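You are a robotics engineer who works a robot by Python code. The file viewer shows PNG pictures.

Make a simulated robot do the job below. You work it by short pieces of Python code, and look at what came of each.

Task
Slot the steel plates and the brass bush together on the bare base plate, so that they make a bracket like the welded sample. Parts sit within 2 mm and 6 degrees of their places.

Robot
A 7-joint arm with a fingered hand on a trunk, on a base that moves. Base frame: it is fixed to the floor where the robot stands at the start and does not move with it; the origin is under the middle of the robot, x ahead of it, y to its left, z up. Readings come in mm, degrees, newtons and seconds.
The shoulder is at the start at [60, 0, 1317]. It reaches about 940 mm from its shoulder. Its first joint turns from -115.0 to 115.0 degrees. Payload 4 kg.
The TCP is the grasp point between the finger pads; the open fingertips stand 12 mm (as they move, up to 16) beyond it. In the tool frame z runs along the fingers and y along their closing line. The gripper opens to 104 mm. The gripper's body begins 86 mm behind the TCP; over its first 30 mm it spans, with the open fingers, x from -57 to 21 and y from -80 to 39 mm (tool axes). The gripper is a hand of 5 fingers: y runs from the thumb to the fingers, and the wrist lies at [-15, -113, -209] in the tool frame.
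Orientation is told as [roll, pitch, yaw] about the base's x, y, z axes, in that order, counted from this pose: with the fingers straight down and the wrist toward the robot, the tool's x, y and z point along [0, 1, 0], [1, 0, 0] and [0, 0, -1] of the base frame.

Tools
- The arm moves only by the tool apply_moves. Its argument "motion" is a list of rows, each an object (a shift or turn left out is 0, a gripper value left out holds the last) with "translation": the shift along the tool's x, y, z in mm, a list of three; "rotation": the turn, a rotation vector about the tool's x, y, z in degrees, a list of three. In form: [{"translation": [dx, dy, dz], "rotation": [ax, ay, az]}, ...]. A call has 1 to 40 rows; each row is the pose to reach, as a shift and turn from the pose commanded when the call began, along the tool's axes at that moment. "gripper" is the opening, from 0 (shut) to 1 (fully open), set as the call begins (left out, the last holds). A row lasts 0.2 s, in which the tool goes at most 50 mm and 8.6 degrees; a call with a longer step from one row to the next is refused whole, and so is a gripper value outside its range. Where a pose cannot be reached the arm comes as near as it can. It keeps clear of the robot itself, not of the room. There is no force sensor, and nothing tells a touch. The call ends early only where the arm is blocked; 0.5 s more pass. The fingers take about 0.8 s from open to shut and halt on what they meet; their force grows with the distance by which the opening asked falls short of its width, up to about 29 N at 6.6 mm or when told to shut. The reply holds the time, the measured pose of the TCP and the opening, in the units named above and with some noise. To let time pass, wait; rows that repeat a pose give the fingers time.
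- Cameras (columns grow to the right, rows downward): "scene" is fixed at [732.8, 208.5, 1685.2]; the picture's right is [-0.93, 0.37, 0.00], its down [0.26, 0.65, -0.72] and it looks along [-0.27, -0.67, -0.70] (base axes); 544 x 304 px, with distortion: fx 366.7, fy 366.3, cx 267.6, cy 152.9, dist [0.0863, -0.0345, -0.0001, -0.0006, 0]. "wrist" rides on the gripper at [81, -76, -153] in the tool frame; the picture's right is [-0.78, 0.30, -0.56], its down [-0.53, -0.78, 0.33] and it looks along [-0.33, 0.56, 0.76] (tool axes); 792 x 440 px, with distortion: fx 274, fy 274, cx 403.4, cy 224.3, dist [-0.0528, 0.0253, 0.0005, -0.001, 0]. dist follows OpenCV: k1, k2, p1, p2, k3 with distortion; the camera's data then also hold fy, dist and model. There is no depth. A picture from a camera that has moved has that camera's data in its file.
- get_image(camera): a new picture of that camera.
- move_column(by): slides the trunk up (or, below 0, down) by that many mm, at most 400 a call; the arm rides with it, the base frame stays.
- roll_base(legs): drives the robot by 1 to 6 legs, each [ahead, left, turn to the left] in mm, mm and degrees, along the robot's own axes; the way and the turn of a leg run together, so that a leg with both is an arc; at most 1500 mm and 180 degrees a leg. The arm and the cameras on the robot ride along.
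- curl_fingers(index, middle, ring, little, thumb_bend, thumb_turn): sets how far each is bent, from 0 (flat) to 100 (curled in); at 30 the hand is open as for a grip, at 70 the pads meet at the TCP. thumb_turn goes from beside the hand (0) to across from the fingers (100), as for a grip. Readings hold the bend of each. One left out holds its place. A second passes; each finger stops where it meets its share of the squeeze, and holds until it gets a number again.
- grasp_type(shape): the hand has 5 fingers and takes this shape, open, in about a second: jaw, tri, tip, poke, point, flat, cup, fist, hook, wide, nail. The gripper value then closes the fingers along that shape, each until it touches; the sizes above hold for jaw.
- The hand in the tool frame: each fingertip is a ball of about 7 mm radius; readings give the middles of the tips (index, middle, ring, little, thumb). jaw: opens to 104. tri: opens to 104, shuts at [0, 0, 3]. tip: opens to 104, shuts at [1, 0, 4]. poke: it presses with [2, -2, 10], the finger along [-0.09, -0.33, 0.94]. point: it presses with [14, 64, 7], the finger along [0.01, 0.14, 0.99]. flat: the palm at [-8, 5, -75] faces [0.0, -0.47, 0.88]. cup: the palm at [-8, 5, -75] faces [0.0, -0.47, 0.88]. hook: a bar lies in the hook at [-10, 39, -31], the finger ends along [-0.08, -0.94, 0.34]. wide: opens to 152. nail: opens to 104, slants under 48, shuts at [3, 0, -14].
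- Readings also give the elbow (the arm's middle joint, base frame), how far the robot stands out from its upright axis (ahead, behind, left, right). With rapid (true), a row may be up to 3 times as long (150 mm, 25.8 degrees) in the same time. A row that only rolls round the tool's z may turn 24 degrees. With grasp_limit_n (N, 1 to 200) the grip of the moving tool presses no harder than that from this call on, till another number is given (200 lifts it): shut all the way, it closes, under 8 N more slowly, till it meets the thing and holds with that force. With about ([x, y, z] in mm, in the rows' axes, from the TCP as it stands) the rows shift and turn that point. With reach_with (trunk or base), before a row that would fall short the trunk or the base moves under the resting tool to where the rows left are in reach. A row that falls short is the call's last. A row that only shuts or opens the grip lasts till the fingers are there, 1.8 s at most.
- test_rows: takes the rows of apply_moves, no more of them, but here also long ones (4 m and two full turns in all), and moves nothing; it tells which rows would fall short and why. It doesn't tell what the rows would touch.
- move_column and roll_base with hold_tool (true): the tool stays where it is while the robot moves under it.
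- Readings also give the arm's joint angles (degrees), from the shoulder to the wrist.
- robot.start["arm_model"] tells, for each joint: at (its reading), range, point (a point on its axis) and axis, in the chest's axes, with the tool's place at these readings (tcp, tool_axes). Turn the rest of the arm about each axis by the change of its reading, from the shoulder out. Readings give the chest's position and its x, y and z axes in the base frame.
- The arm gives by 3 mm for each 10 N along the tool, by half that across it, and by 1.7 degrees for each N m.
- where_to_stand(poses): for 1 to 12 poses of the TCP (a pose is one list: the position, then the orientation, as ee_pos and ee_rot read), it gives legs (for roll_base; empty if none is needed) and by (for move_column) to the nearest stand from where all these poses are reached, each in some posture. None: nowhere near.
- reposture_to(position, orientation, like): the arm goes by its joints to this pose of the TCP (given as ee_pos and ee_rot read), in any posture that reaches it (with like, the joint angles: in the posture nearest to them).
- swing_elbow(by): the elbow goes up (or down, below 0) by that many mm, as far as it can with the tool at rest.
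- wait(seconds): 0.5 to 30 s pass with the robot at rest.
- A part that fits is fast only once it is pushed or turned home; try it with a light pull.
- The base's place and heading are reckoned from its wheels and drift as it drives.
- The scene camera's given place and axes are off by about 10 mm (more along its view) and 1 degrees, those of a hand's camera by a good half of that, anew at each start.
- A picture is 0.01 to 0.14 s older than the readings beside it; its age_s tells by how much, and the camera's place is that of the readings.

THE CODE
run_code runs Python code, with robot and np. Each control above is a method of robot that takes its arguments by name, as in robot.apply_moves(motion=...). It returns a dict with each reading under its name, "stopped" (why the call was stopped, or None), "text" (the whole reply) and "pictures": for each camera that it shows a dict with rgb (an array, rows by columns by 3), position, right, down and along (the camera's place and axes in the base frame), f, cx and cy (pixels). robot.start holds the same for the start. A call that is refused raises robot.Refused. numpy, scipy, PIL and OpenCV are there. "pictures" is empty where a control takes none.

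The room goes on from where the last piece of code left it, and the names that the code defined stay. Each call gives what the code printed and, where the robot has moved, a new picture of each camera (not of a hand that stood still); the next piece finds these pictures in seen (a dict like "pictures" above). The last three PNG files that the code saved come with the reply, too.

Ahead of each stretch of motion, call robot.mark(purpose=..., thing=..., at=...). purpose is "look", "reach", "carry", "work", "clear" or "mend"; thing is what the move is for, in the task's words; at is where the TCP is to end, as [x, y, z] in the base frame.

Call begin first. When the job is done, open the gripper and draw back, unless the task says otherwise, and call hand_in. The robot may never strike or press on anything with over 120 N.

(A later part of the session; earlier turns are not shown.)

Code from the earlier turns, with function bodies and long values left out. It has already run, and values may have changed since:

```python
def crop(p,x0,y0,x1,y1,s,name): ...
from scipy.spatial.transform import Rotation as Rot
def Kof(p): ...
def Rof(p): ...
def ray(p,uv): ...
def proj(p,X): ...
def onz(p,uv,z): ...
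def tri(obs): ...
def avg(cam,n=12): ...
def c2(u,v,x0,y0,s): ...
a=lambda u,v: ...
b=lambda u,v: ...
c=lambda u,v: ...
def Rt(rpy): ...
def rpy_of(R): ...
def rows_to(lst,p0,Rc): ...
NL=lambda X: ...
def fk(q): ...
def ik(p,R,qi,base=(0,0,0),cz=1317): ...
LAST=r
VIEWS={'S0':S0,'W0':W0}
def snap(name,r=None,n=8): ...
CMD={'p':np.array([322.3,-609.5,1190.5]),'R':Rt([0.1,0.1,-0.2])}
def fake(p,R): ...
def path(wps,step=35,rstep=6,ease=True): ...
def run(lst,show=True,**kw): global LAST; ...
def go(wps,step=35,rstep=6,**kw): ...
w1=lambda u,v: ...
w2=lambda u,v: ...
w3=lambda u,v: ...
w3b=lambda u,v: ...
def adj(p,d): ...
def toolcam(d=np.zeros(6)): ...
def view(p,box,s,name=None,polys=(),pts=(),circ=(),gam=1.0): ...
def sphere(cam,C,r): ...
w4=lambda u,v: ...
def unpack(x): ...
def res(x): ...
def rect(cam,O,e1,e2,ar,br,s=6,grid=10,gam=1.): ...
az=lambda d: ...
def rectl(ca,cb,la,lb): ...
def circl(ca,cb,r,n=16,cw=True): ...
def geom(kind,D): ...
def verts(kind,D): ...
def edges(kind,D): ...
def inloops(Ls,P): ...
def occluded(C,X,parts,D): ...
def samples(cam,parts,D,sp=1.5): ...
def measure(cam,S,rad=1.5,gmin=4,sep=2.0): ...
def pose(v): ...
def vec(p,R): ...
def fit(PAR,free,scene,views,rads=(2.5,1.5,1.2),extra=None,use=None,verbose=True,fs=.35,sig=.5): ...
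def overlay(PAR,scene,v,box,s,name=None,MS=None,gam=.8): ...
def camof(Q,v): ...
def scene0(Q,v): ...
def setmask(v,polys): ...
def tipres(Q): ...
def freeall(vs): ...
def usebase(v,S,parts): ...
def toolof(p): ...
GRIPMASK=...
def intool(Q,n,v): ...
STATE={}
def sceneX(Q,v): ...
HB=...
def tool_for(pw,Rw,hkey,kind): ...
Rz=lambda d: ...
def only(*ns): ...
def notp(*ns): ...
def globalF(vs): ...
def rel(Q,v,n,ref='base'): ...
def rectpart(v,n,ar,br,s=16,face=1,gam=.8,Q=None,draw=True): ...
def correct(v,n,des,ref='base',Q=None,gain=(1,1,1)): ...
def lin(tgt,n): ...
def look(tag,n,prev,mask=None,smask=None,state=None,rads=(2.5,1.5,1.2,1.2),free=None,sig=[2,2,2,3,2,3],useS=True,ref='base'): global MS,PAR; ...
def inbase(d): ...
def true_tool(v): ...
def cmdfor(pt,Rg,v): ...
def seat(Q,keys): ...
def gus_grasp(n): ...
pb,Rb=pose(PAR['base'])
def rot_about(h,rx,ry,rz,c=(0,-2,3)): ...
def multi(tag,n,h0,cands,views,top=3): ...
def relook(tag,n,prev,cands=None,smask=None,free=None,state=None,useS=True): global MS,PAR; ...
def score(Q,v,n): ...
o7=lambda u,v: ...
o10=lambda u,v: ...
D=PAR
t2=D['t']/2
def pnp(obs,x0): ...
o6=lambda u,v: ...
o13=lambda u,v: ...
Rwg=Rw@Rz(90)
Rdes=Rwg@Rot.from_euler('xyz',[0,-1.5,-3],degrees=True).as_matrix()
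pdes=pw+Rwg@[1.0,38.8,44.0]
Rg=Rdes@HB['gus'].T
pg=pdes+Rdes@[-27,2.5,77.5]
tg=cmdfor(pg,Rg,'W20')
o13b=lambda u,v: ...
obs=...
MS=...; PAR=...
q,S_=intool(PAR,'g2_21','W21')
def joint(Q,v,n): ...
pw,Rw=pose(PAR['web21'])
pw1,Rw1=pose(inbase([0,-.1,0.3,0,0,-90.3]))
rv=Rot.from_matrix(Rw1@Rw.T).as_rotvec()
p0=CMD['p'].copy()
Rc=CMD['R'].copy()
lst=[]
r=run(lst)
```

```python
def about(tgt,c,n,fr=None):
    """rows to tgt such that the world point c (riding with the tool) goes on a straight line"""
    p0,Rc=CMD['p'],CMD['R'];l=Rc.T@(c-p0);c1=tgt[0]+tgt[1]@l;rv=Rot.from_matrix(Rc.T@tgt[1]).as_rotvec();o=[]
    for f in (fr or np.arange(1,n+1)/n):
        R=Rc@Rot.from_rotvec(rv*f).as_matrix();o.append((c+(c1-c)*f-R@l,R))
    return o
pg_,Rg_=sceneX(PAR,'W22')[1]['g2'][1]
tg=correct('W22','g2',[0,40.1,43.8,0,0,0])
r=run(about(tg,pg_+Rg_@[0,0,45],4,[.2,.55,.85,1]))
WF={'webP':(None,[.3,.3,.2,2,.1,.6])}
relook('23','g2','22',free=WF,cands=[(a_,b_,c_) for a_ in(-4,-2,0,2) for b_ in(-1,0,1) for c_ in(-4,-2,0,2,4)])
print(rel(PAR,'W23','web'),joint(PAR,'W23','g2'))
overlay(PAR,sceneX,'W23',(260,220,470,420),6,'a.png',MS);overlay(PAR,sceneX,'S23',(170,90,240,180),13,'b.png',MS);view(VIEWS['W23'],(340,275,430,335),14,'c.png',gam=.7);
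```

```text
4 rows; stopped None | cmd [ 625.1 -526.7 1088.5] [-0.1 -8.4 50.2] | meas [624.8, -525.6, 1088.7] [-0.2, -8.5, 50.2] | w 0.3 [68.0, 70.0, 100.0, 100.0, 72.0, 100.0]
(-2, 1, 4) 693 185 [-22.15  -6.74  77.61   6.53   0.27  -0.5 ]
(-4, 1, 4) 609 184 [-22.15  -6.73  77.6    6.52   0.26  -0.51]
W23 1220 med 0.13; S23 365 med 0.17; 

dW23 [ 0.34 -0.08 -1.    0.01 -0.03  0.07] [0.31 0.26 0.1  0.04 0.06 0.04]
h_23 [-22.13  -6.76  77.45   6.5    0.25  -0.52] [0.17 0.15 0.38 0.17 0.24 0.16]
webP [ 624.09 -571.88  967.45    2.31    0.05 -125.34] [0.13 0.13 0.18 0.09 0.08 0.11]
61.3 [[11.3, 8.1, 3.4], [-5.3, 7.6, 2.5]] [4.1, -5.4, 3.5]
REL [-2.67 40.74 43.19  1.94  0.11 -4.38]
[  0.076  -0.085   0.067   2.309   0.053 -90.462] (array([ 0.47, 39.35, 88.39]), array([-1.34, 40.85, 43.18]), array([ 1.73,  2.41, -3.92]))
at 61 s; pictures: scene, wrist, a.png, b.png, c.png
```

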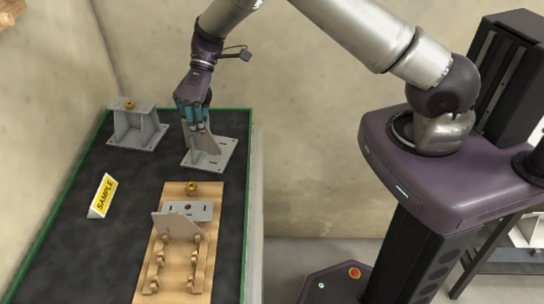

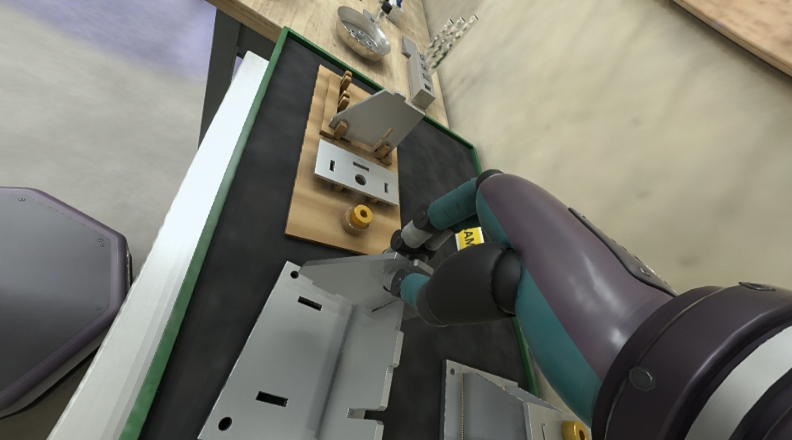

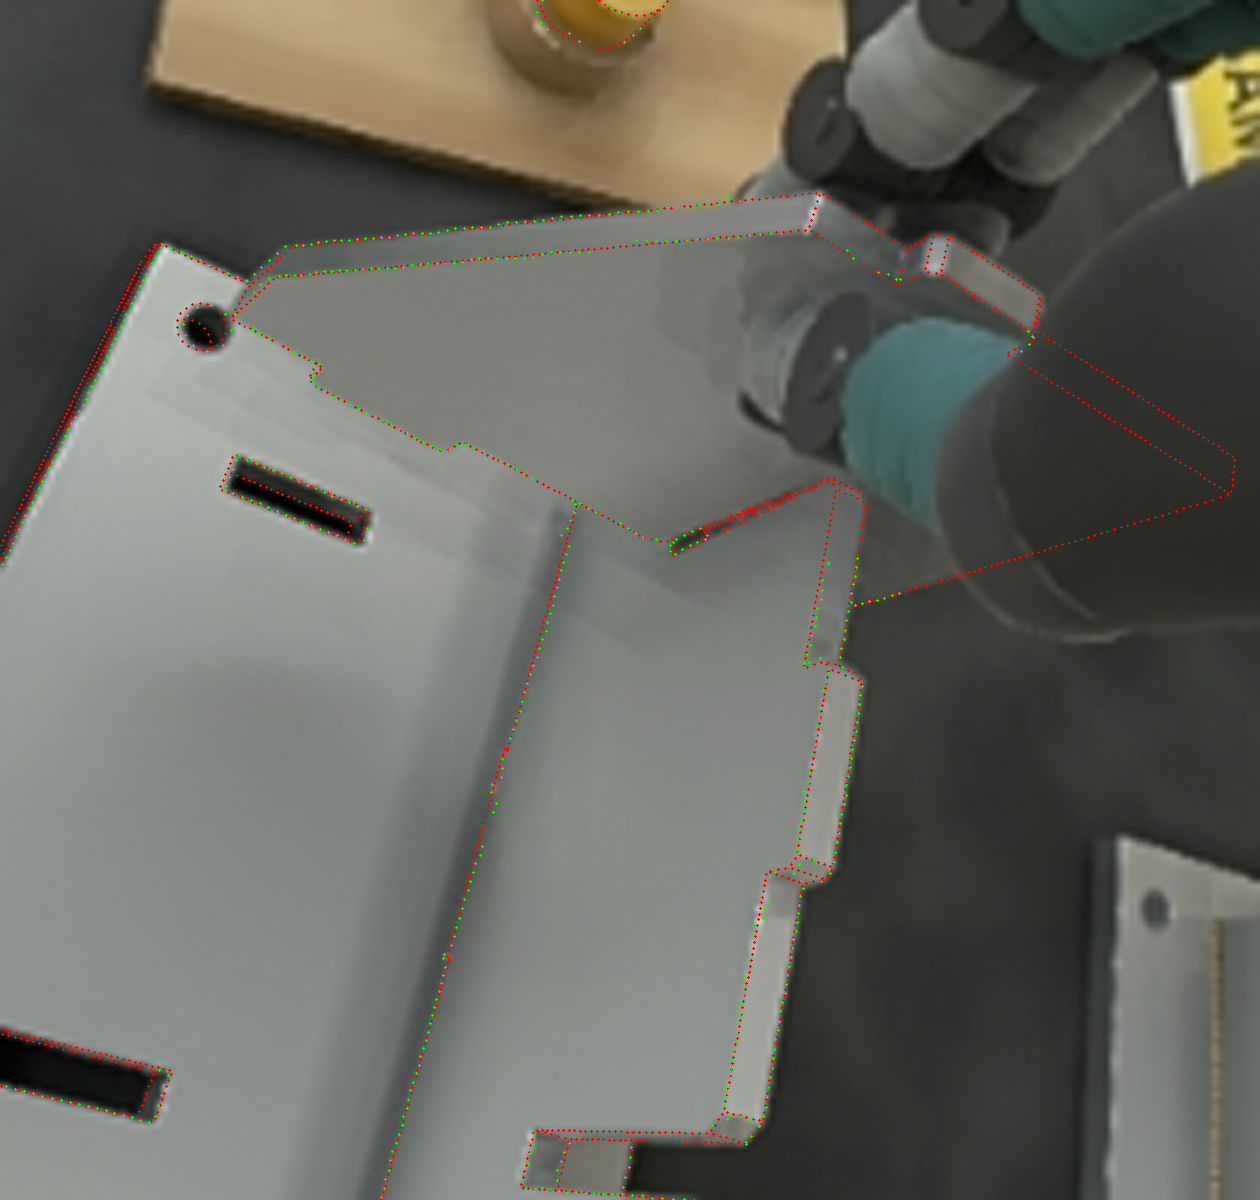

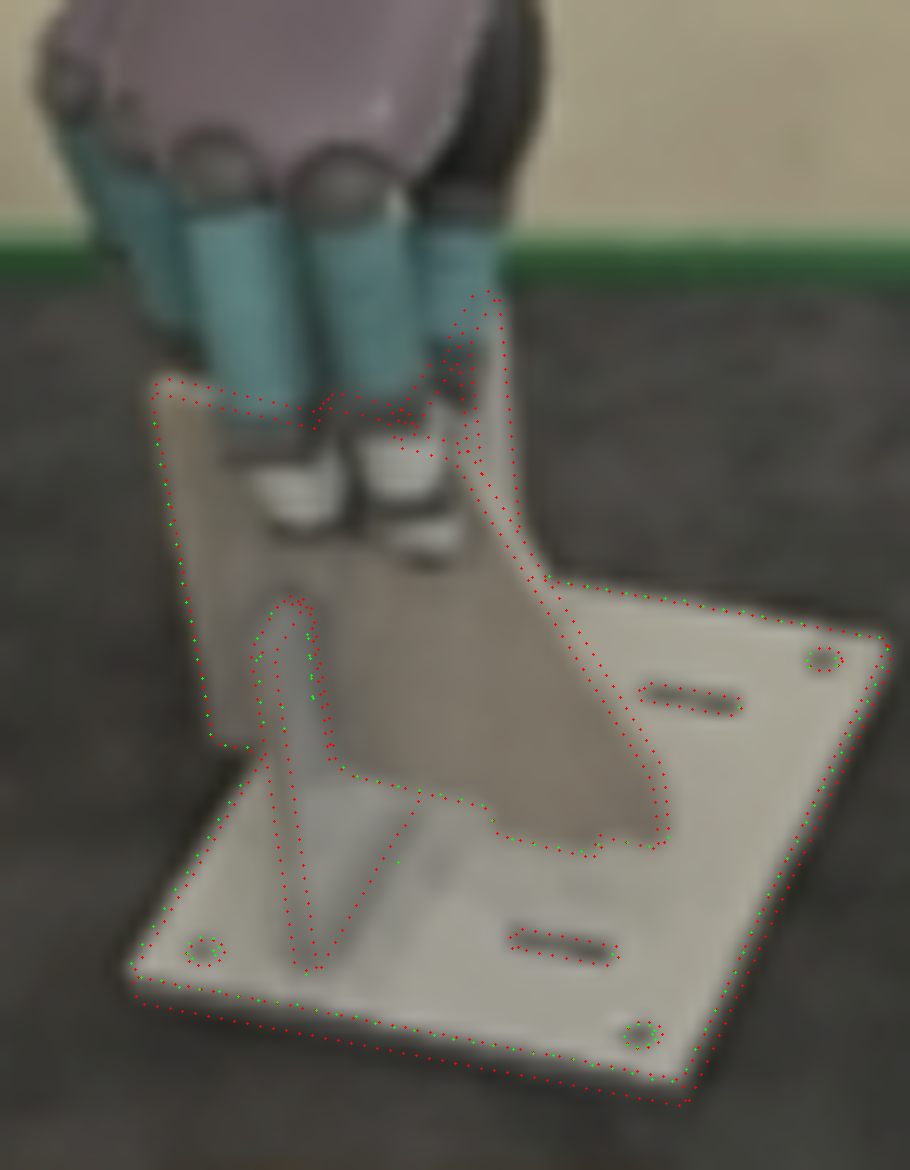

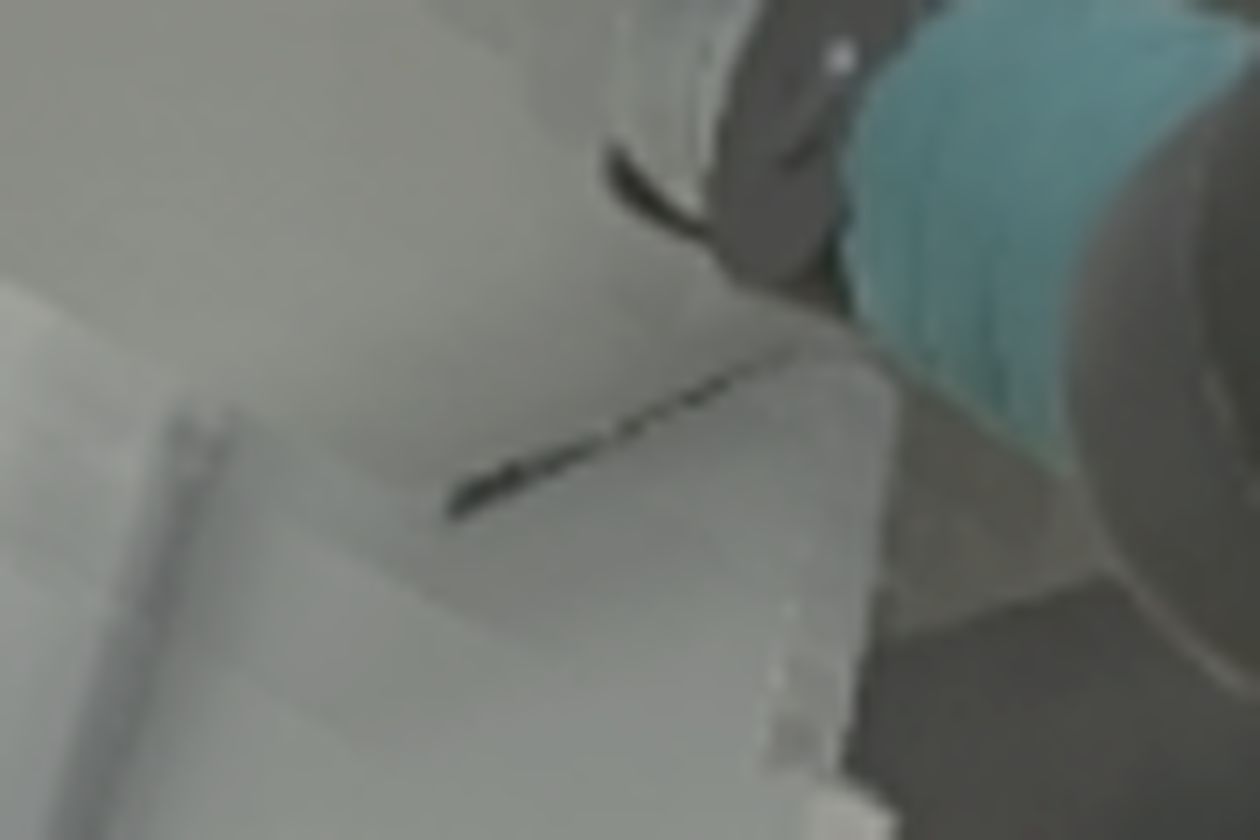

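```python
pg_,Rg_=sceneX(PAR,'W23')[1]['g2'][1]
tg=correct('W23','g2',[0,40.1,43.6,0.2,0,-.5])
r=run(about(tg,pg_+Rg_@[0,0,25],3,[.35,.8,1]))
relook('24','g2','23',free=WF,cands=[(a_,b_,c_) for a_ in(-2,0,2) for b_ in(-1,0,1) for c_ in(-4,-2,0,2,4)])
print(rel(PAR,'W24','web'),joint(PAR,'W24','g2'))
overlay(PAR,sceneX,'W24',(260,220,470,420),6,'a.png',MS);view(VIEWS['W24'],(340,275,430,335),14,'c.png',gam=.7);
```

```text
3 rows; stopped None | cmd [ 627.5 -528.2 1089. ] [-0.2 -6.7 54.1] | meas [627.8, -528.5, 1089.5] [-0.2, -6.7, 54.0] | w 0.3 [68.0, 70.0, 100.0, 100.0, 72.0, 100.0]
(0, 1, 2) 911 185 [-19.65  -6.23  78.34   5.87   2.02  -0.09]
(-2, 0, 0) 888 186 [-19.66  -6.22  78.33   5.84   1.98  -0.09]
W24 1138 med 0.13; S24 355 med 0.18; 

dW24 [-0.86  0.48 -0.25  0.08 -0.08  0.1 ] [0.3  0.26 0.09 0.04 0.05 0.04]
h_24 [-19.66  -6.23  78.4    5.93   2.1   -0.1 ] [0.17 0.13 0.4  0.15 0.21 0.14]
webP [ 624.42 -571.54  967.49    2.48   -0.02 -125.26] [0.13 0.13 0.19 0.09 0.09 0.12]
62.4 [[11.3, 8.1, 3.4], [-6.6, 7.9, 2.1]] [4.1, -5.4, 3.5]
REL [-2.9  40.39 43.13  0.76  2.06 -0.84]
[  0.147   0.372   0.099   2.479  -0.016 -90.38 ] (array([ 2.13, 39.36, 88.28]), array([-1.44, 39.99, 43.15]), array([ 0.75,  4.54, -0.46]))
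at 62 s; pictures: scene, wrist, a.png, c.png
```

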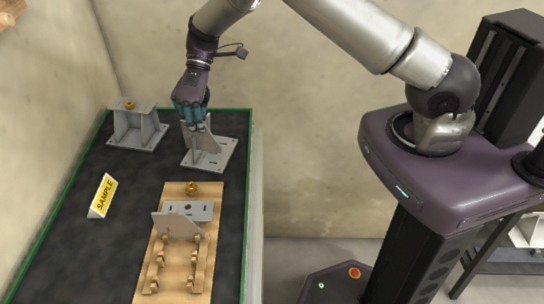

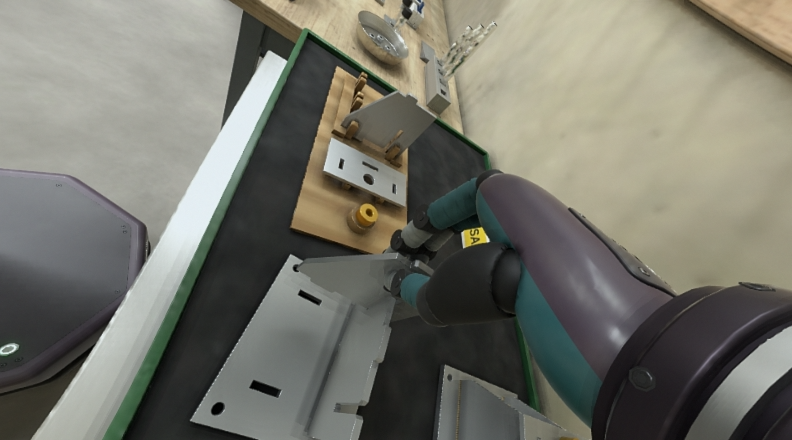

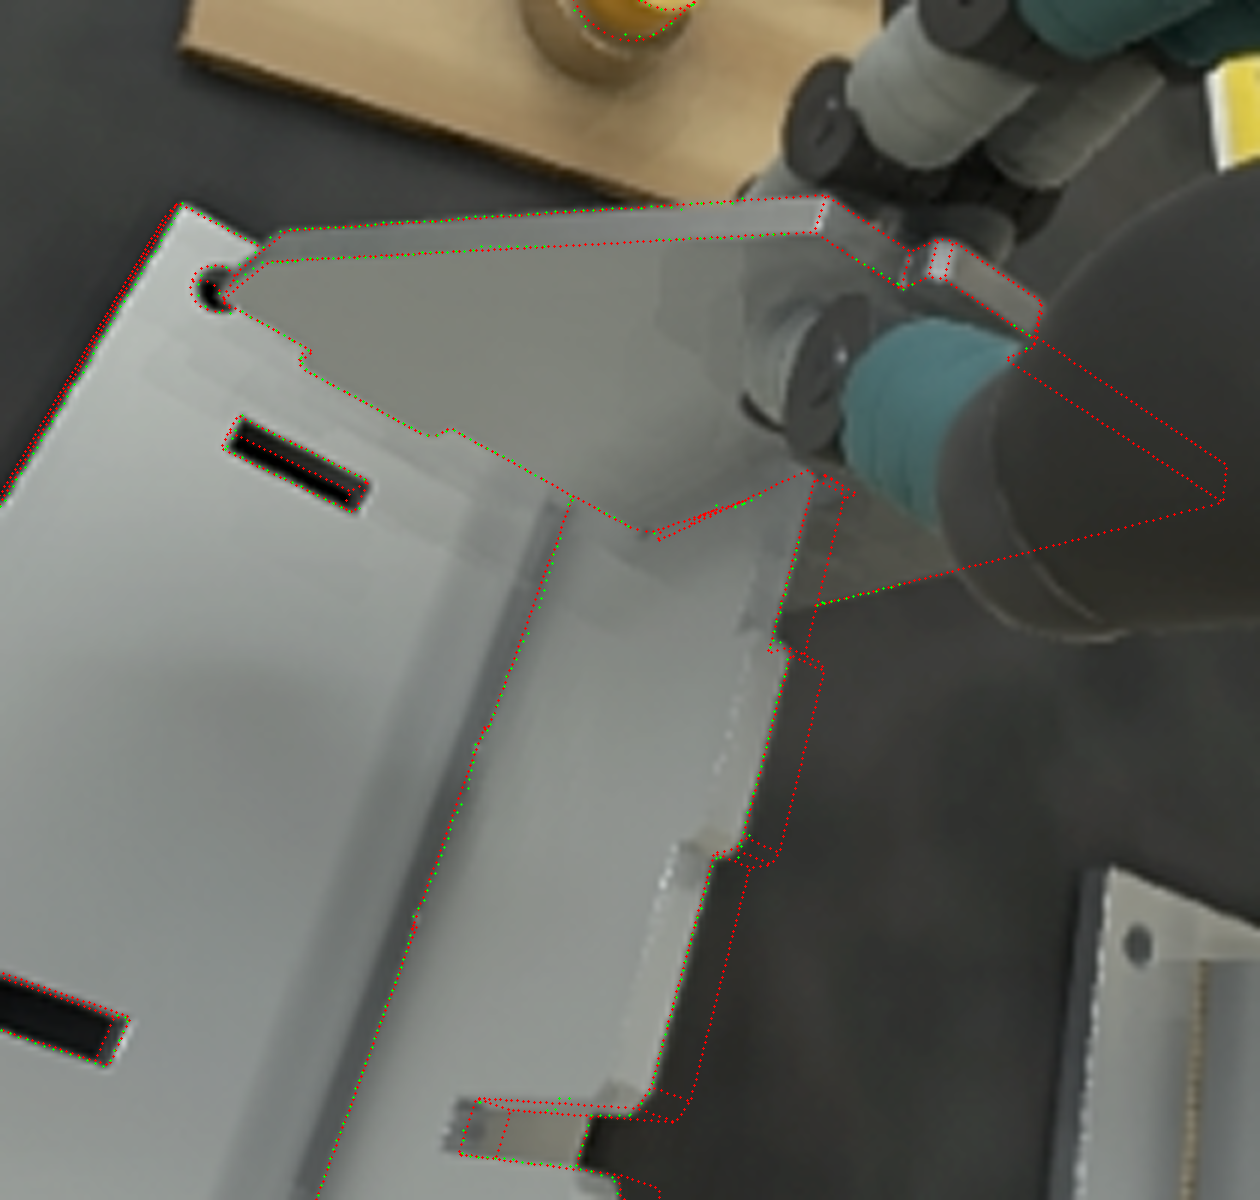

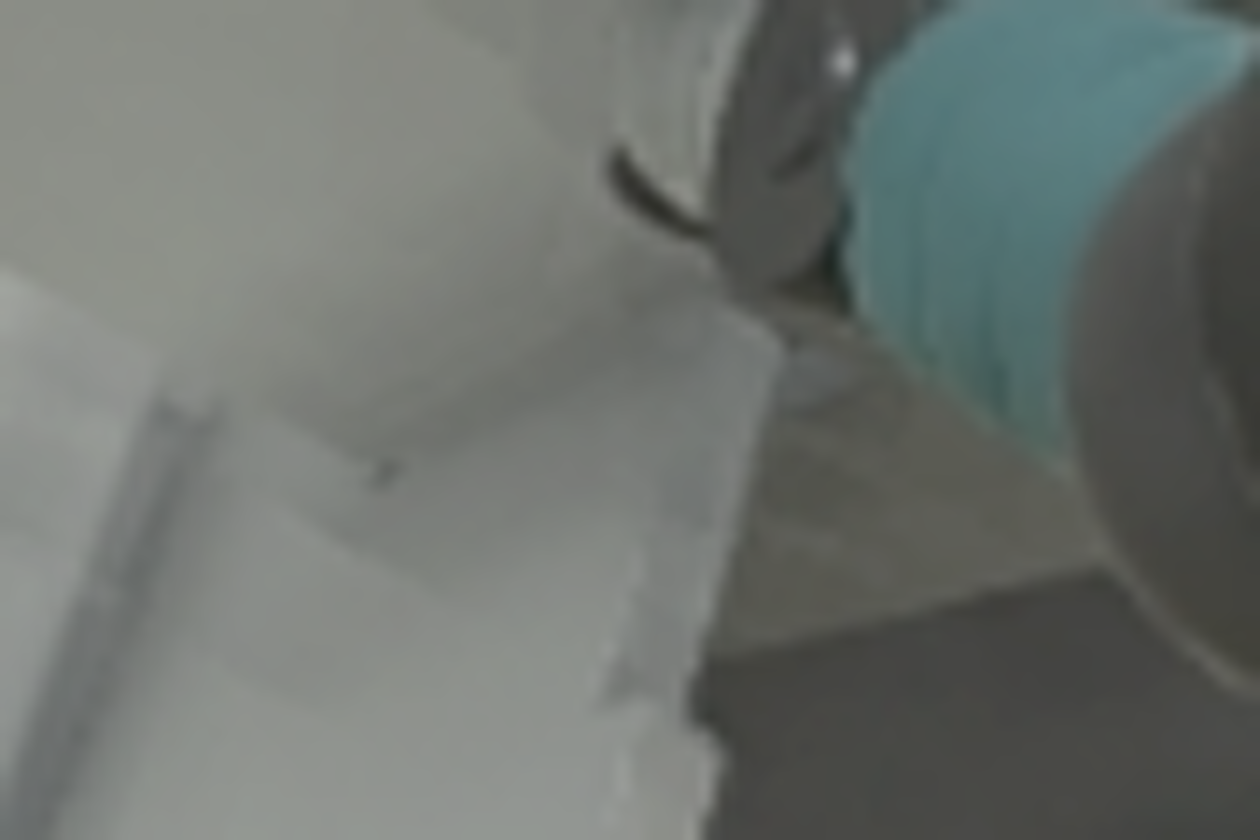

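```python
def weblean(tag,n,rng=np.arange(-8,14,.7)):
    global PAR,MS
    sc=[];Q=dict(PAR)
    for t in rng:
        Q['webP']=inbase([0,0,abs(t)*.044,t,0,-90.2]);sc.append((score(Q,'W'+tag,'web'),t))
    t=max(sc)[1];PAR['webP']=inbase([0,0,abs(t)*.044,t,0,-90.2])
    PAR,MS=fit(PAR,{'webP':(None,[.3,.3,.2,2,.1,.6]),'dW'+tag:(np.zeros(6),[.7,.7,.7,.12,.12,.12]),STATE[tag][n]:(None,[2,2,2,2,2,2])},sceneX,['W'+tag,'S'+tag],rads=(2,1.5,1.2),use=usebase,verbose=False)
    print('h',PAR[STATE[tag][n]].round(2));print('REL',rel(PAR,'W'+tag,n).round(2),'web',rel(PAR,'W'+tag,'web').round(2));print('joint',joint(PAR,'W'+tag,n))
weblean('24','g2')
overlay(PAR,sceneX,'W24',(260,220,470,420),6,'a.png',MS);overlay(PAR,sceneX,'S24',(170,90,240,180),13,'b.png',MS);
```

```text
h [-19.55  -6.21  78.56   5.8    2.03  -0.05]
REL [-3.   40.46 43.    0.87  2.   -0.89] web [  0.21  -0.05   0.25   5.59   0.01 -90.49]
joint (array([ 6.6 , 39.79, 87.75]), array([ 0.63, 40.49, 42.88]), array([ 0.82,  7.59, -0.4 ]))
at 62 s; pictures: a.png, b.png
```

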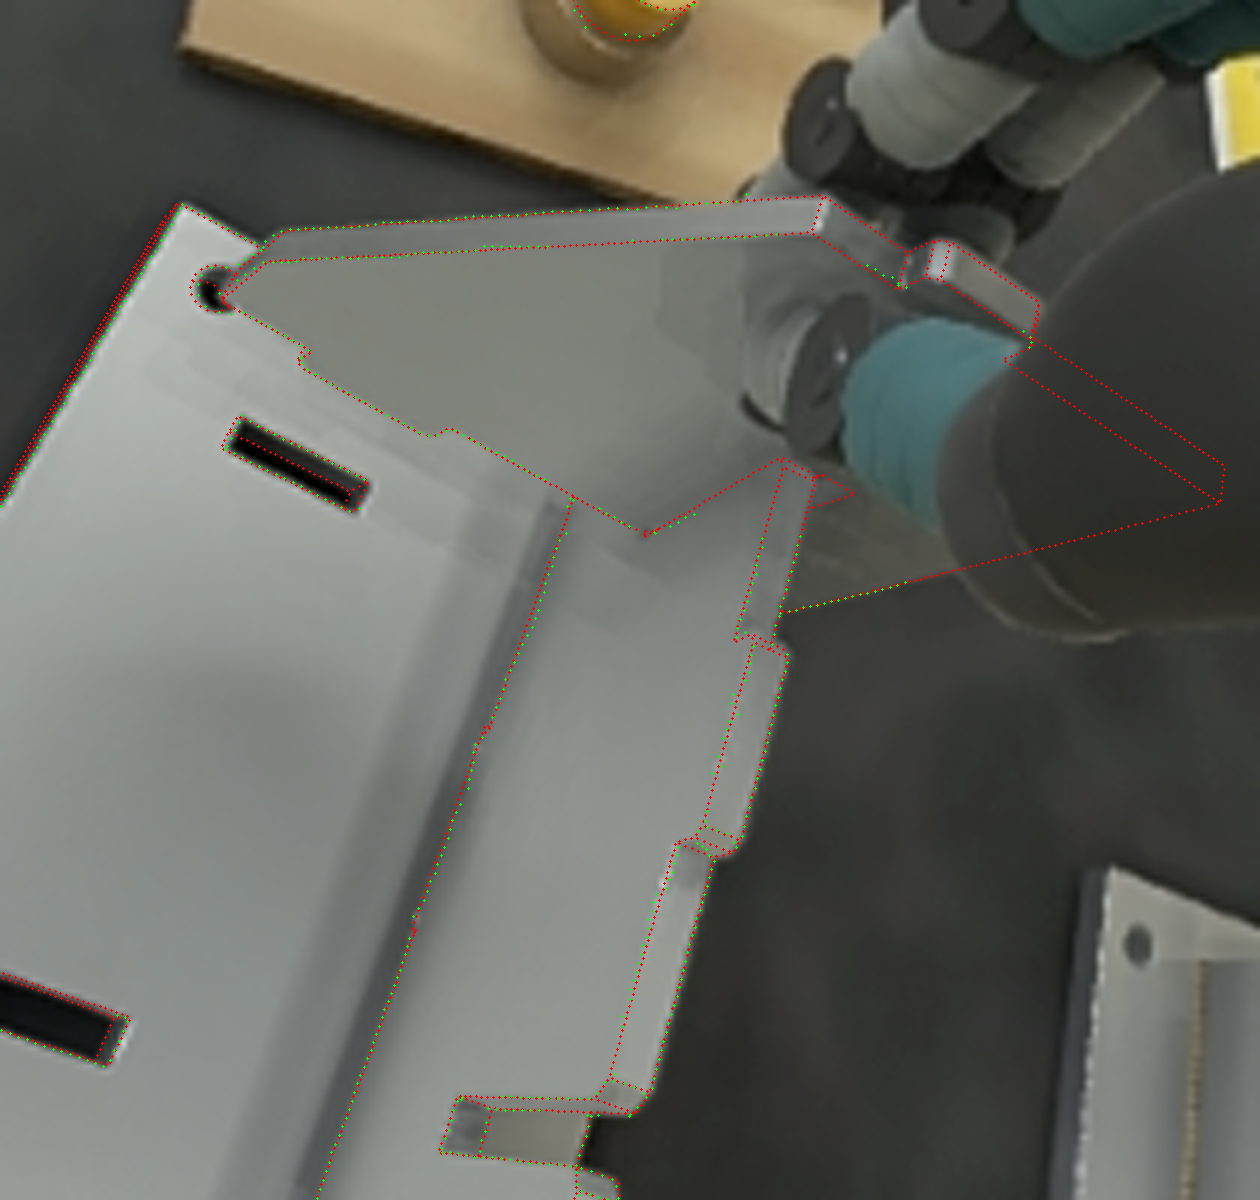

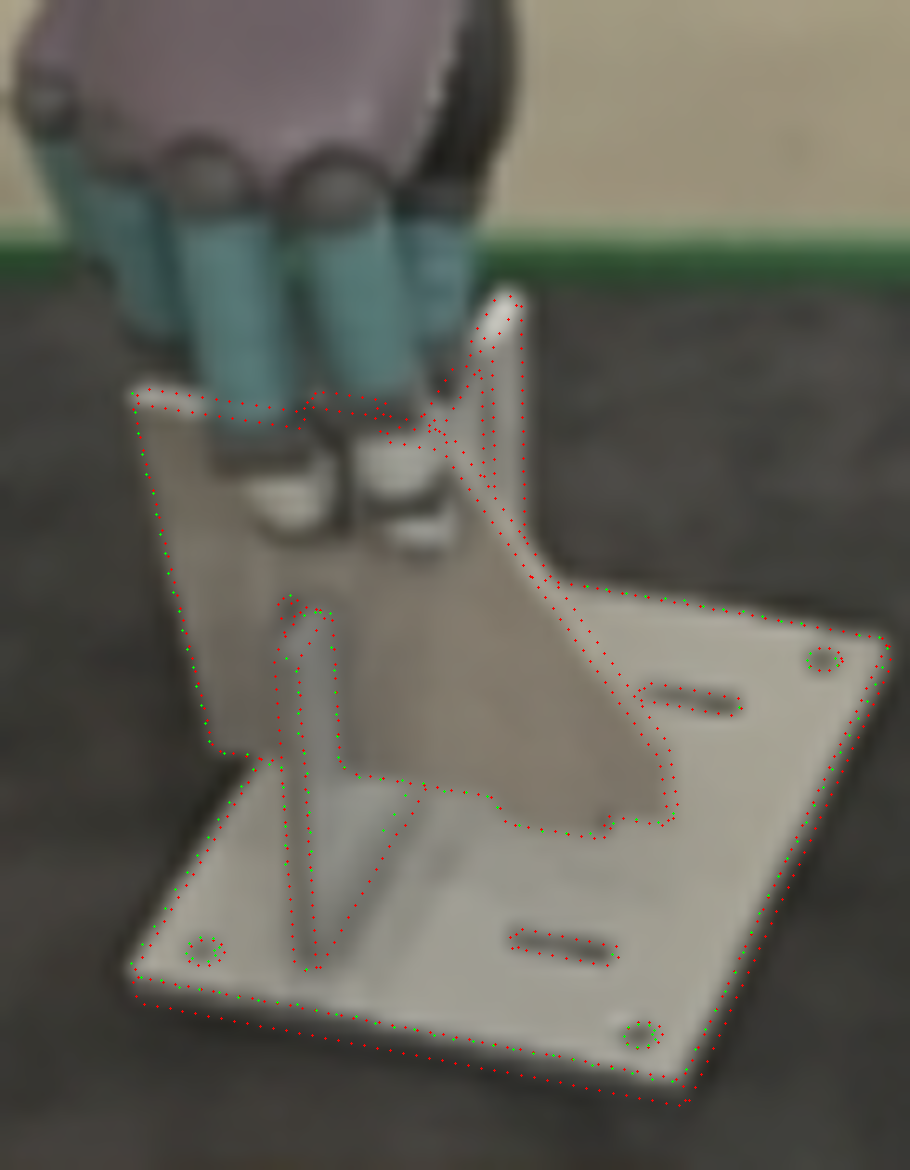

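```python
pg_,Rg_=sceneX(PAR,'W24')[1]['g2'][1]
tg=correct('W24','g2',[0,40.1,36,0,0,0])
robot.mark(purpose='work',thing='first steel gusset plate',at=[627,-528,1046])
r=run(about(tg,pg_,4,[.2,.45,.75,1]))
def step(tag,n,prev):
    relook(tag,n,prev,cands=[(a_,b_,c_) for a_ in(-2,0,2) for b_ in(-2,0,2) for c_ in(-4,-2,0,2,4)]);weblean(tag,n)
    overlay(PAR,sceneX,'W'+tag,(260,220,470,420),6,'a.png',MS);overlay(PAR,sceneX,'S'+tag,(170,90,240,180),13,'b.png',MS)
PAR['webP']=inbase([0,0,0,1,0,-90.3]);step('25','g2','24')
```

```text
4 rows; stopped None | cmd [ 628.  -527.9 1081.3] [-2.3 -5.8 55.2] | meas [627.1, -527.8, 1083.1] [-2.3, -6.1, 55.3] | w 0.8 [68.0, 70.0, 100.0, 100.0, 72.0, 100.0]
(0, 0, -2) 1099 170 [-20.2   -6.58  78.25   6.31   2.05  -0.56]
(0, 2, -2) 1034 176 [-19.82  -6.37  78.41   6.24   2.31  -0.85]
W25 1161 med 0.15; S25 363 med 0.18; 

dW25 [ 0.21 -0.28 -0.21 -0.07 -0.05  0.16] [0.27 0.2  0.08 0.03 0.05 0.03]
h_25 [-19.87  -6.39  78.35   6.23   2.26  -0.82] [0.18 0.17 0.4  0.17 0.21 0.17]
63.6 [[11.3, 8.1, 3.4], [-8.5, 9.1, 3.1]] [3.0, -4.9, 2.5]
REL [ 0.3  40.37 36.86 -0.26  0.22  0.99]
h [-20.27  -6.57  78.33   6.34   2.04  -0.54]
REL [ 0.73 40.11 36.85 -0.32  0.04  0.69] web [  0.18  -0.17   0.04  -0.12  -0.01 -90.56]
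joint (array([ 0.01, 40.53, 82.08]), array([ 0.08, 40.28, 36.81]), array([-0.31, -0.08,  1.25]))
at 64 s; pictures: scene, wrist, a.png, b.png
```

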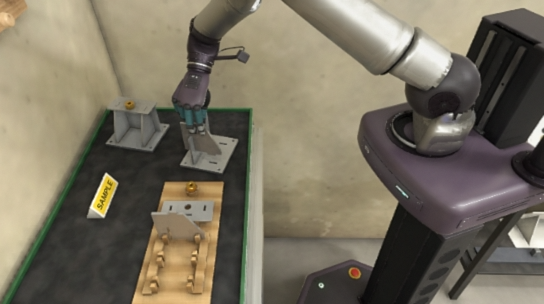

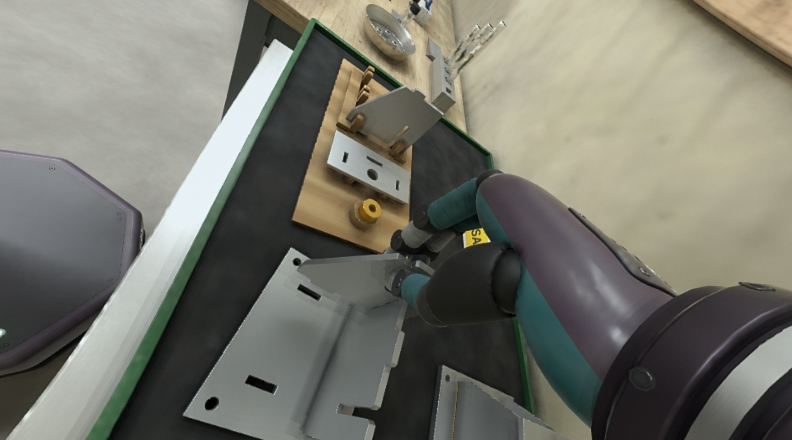

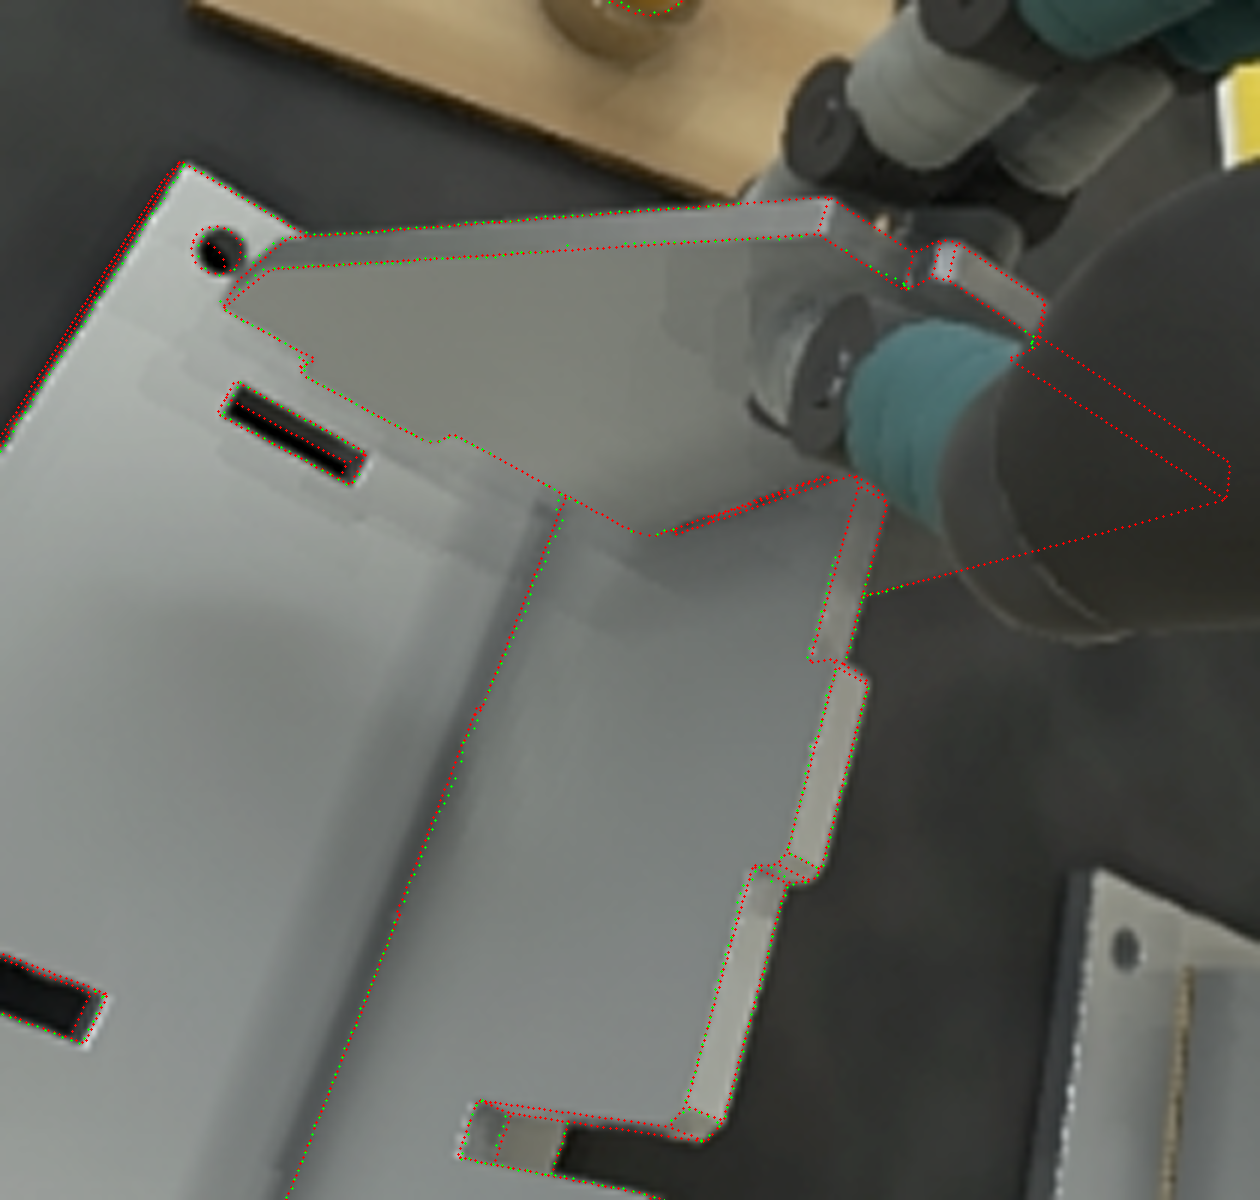

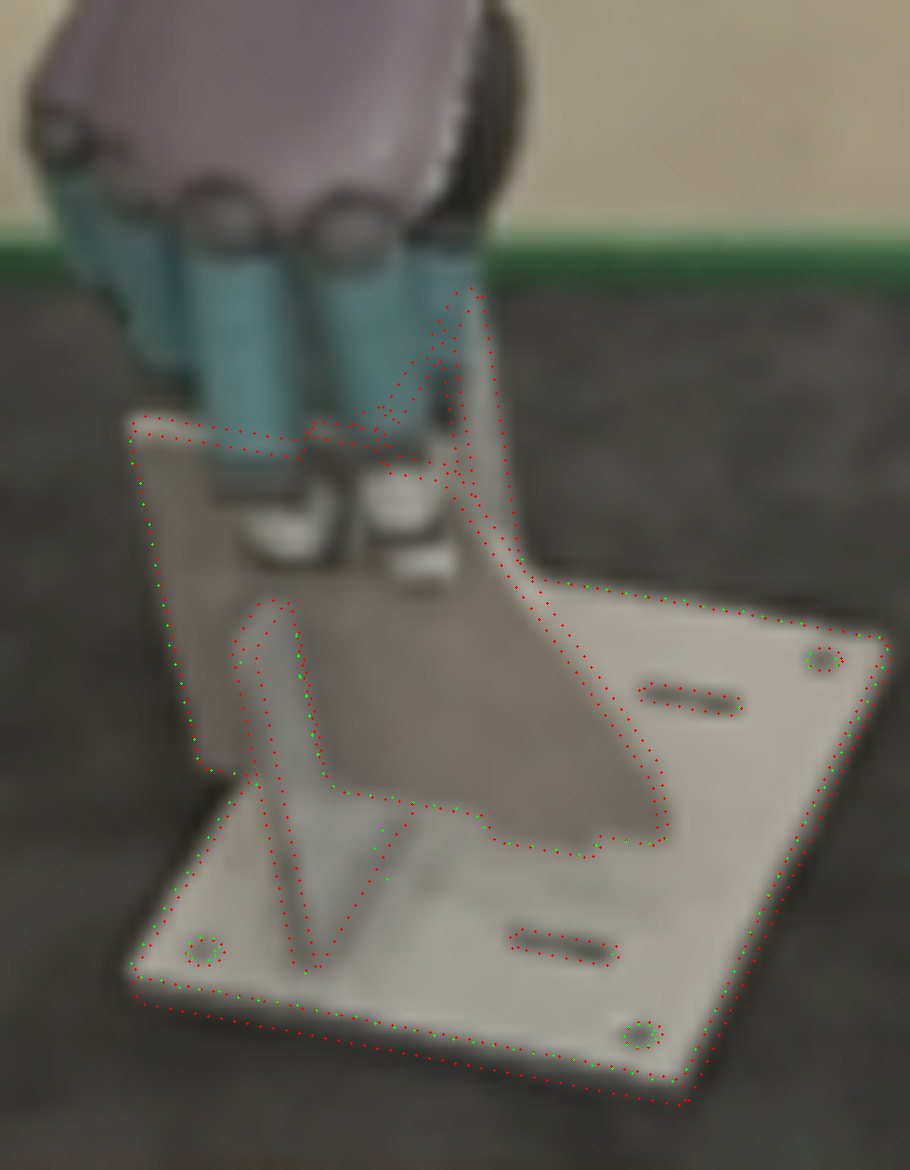

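```python
print(PAR['base']);PAR['base0']=PAR['base'].copy()
for k in list(STATE): STATE[k].setdefault('base','base0')
for k in('0','1','2','3','4'):STATE[k]={'base':'base0'}
STATE['25']['base']='base'
PAR,MS=fit(PAR,{'base':(None,[1,1,.1,0,0,1]),'webP':(None,[.3,.3,.2,2,.1,.6]),'dW25':(np.zeros(6),[.7,.7,.7,.12,.12,.12]),'h_25':(None,[2,2,2,2,2,2])},sceneX,['W25','S25'],rads=(1.5,1.2,1.2),use=usebase)
pb,Rb=pose(PAR['base']);U=Rb[:,0];V=Rb[:,1]
def tabpos(v,n):
    parts=sceneX(PAR,v)[1];p,R=parts[n][1];pb,Rb=parts['base'][1]
    return [(Rb.T@(p+R@[-PAR['gb']+e*PAR['gbt']/2,0,-PAR['hb']]-pb)-[-PAR['gb']+e*PAR['gbt']/2,0,0]).round(2) for e in(-1,1)]
print(rel(PAR,'W25','g2'),rel(PAR,'W25','web'),tabpos('W25','g2'))
overlay(PAR,sceneX,'W25',(260,220,470,420),6,'c.png',MS)
t1=correct('W25','g2',[0,40.1,33,0,0,0])
r=run([(t1[0]-[0,0,d],t1[1]) for d in(0,5,11,17,21,23)])
step('26','g2','25');print(tabpos('W26','g2'))
```

```text
[ 624.081 -571.765  967.386    0.       0.     -34.881]
W25 1285 med 0.10; S25 367 med 0.14; 

base [ 624.25 -572.3   967.37    0.      0.    -35.4 ] [0.15 0.11 0.09 0.06]
webP [ 624.28 -572.03  967.45   -0.04   -0.04 -125.51] [0.17 0.15 0.19 0.1  0.08 0.12]
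dW25 [ 0.   -0.12 -0.12 -0.05  0.01  0.15] [0.32 0.28 0.15 0.04 0.06 0.04]
h_25 [-20.23  -6.6   78.15   6.3    2.02  -0.56] [0.2  0.18 0.41 0.17 0.22 0.18]
[-0.029 40.55  36.982 -0.267 -0.038  1.224] [ -0.129   0.248   0.082  -0.038  -0.038 -90.115] [array([-0.01, 39.23, 30.05]), array([-0.02, 39.72, 30.06])]
6 rows; stopped None | cmd [ 627.9 -528.2 1054.3] [-2.2 -6.1 54. ] | meas [627.8, -527.8, 1055.6] [-2.1, -6.1, 54.3] | w 1.1 [68.0, 70.0, 100.0, 100.0, 72.0, 100.0]
(0, 0, 0) 1126 164 [-20.    -5.5   81.77   5.95   2.75  -0.52]
(0, 2, -2) 1091 167 [-19.94  -5.43  81.88   5.98   2.84  -0.6 ]
W26 1226 med 0.11; S26 343 med 0.16; 

dW26 [-1.1  -0.69 -0.87  0.11  0.03 -0.04] [0.16 0.15 0.07 0.03 0.04 0.03]
h_26 [-19.96  -5.38  82.15   6.04   2.93  -0.59] [0.19 0.24 0.53 0.16 0.25 0.24]
65.3 [[9.1, 8.2, 4.1], [-8.0, 9.3, 2.0]] [1.8, -4.6, 1.1]
REL [-0.77 41.91  6.04 -0.01  0.73  0.36]
h [-20.17  -4.99  83.57   5.89   2.57  -0.46]
REL [-0.5  42.4   4.83  0.11  0.42  0.19] web [  0.09   0.26   0.01  -0.1   -0.02 -90.08]
joint (array([-0.41, 42.04, 50.1 ]), array([-0.66, 42.14,  4.83]), array([0.13, 0.33, 0.27]))
[array([-0.55, 42.21, -1.62]), array([-0.55, 42.29, -1.79])]
at 65 s; pictures: scene, wrist, c.png, a.png, b.png
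```

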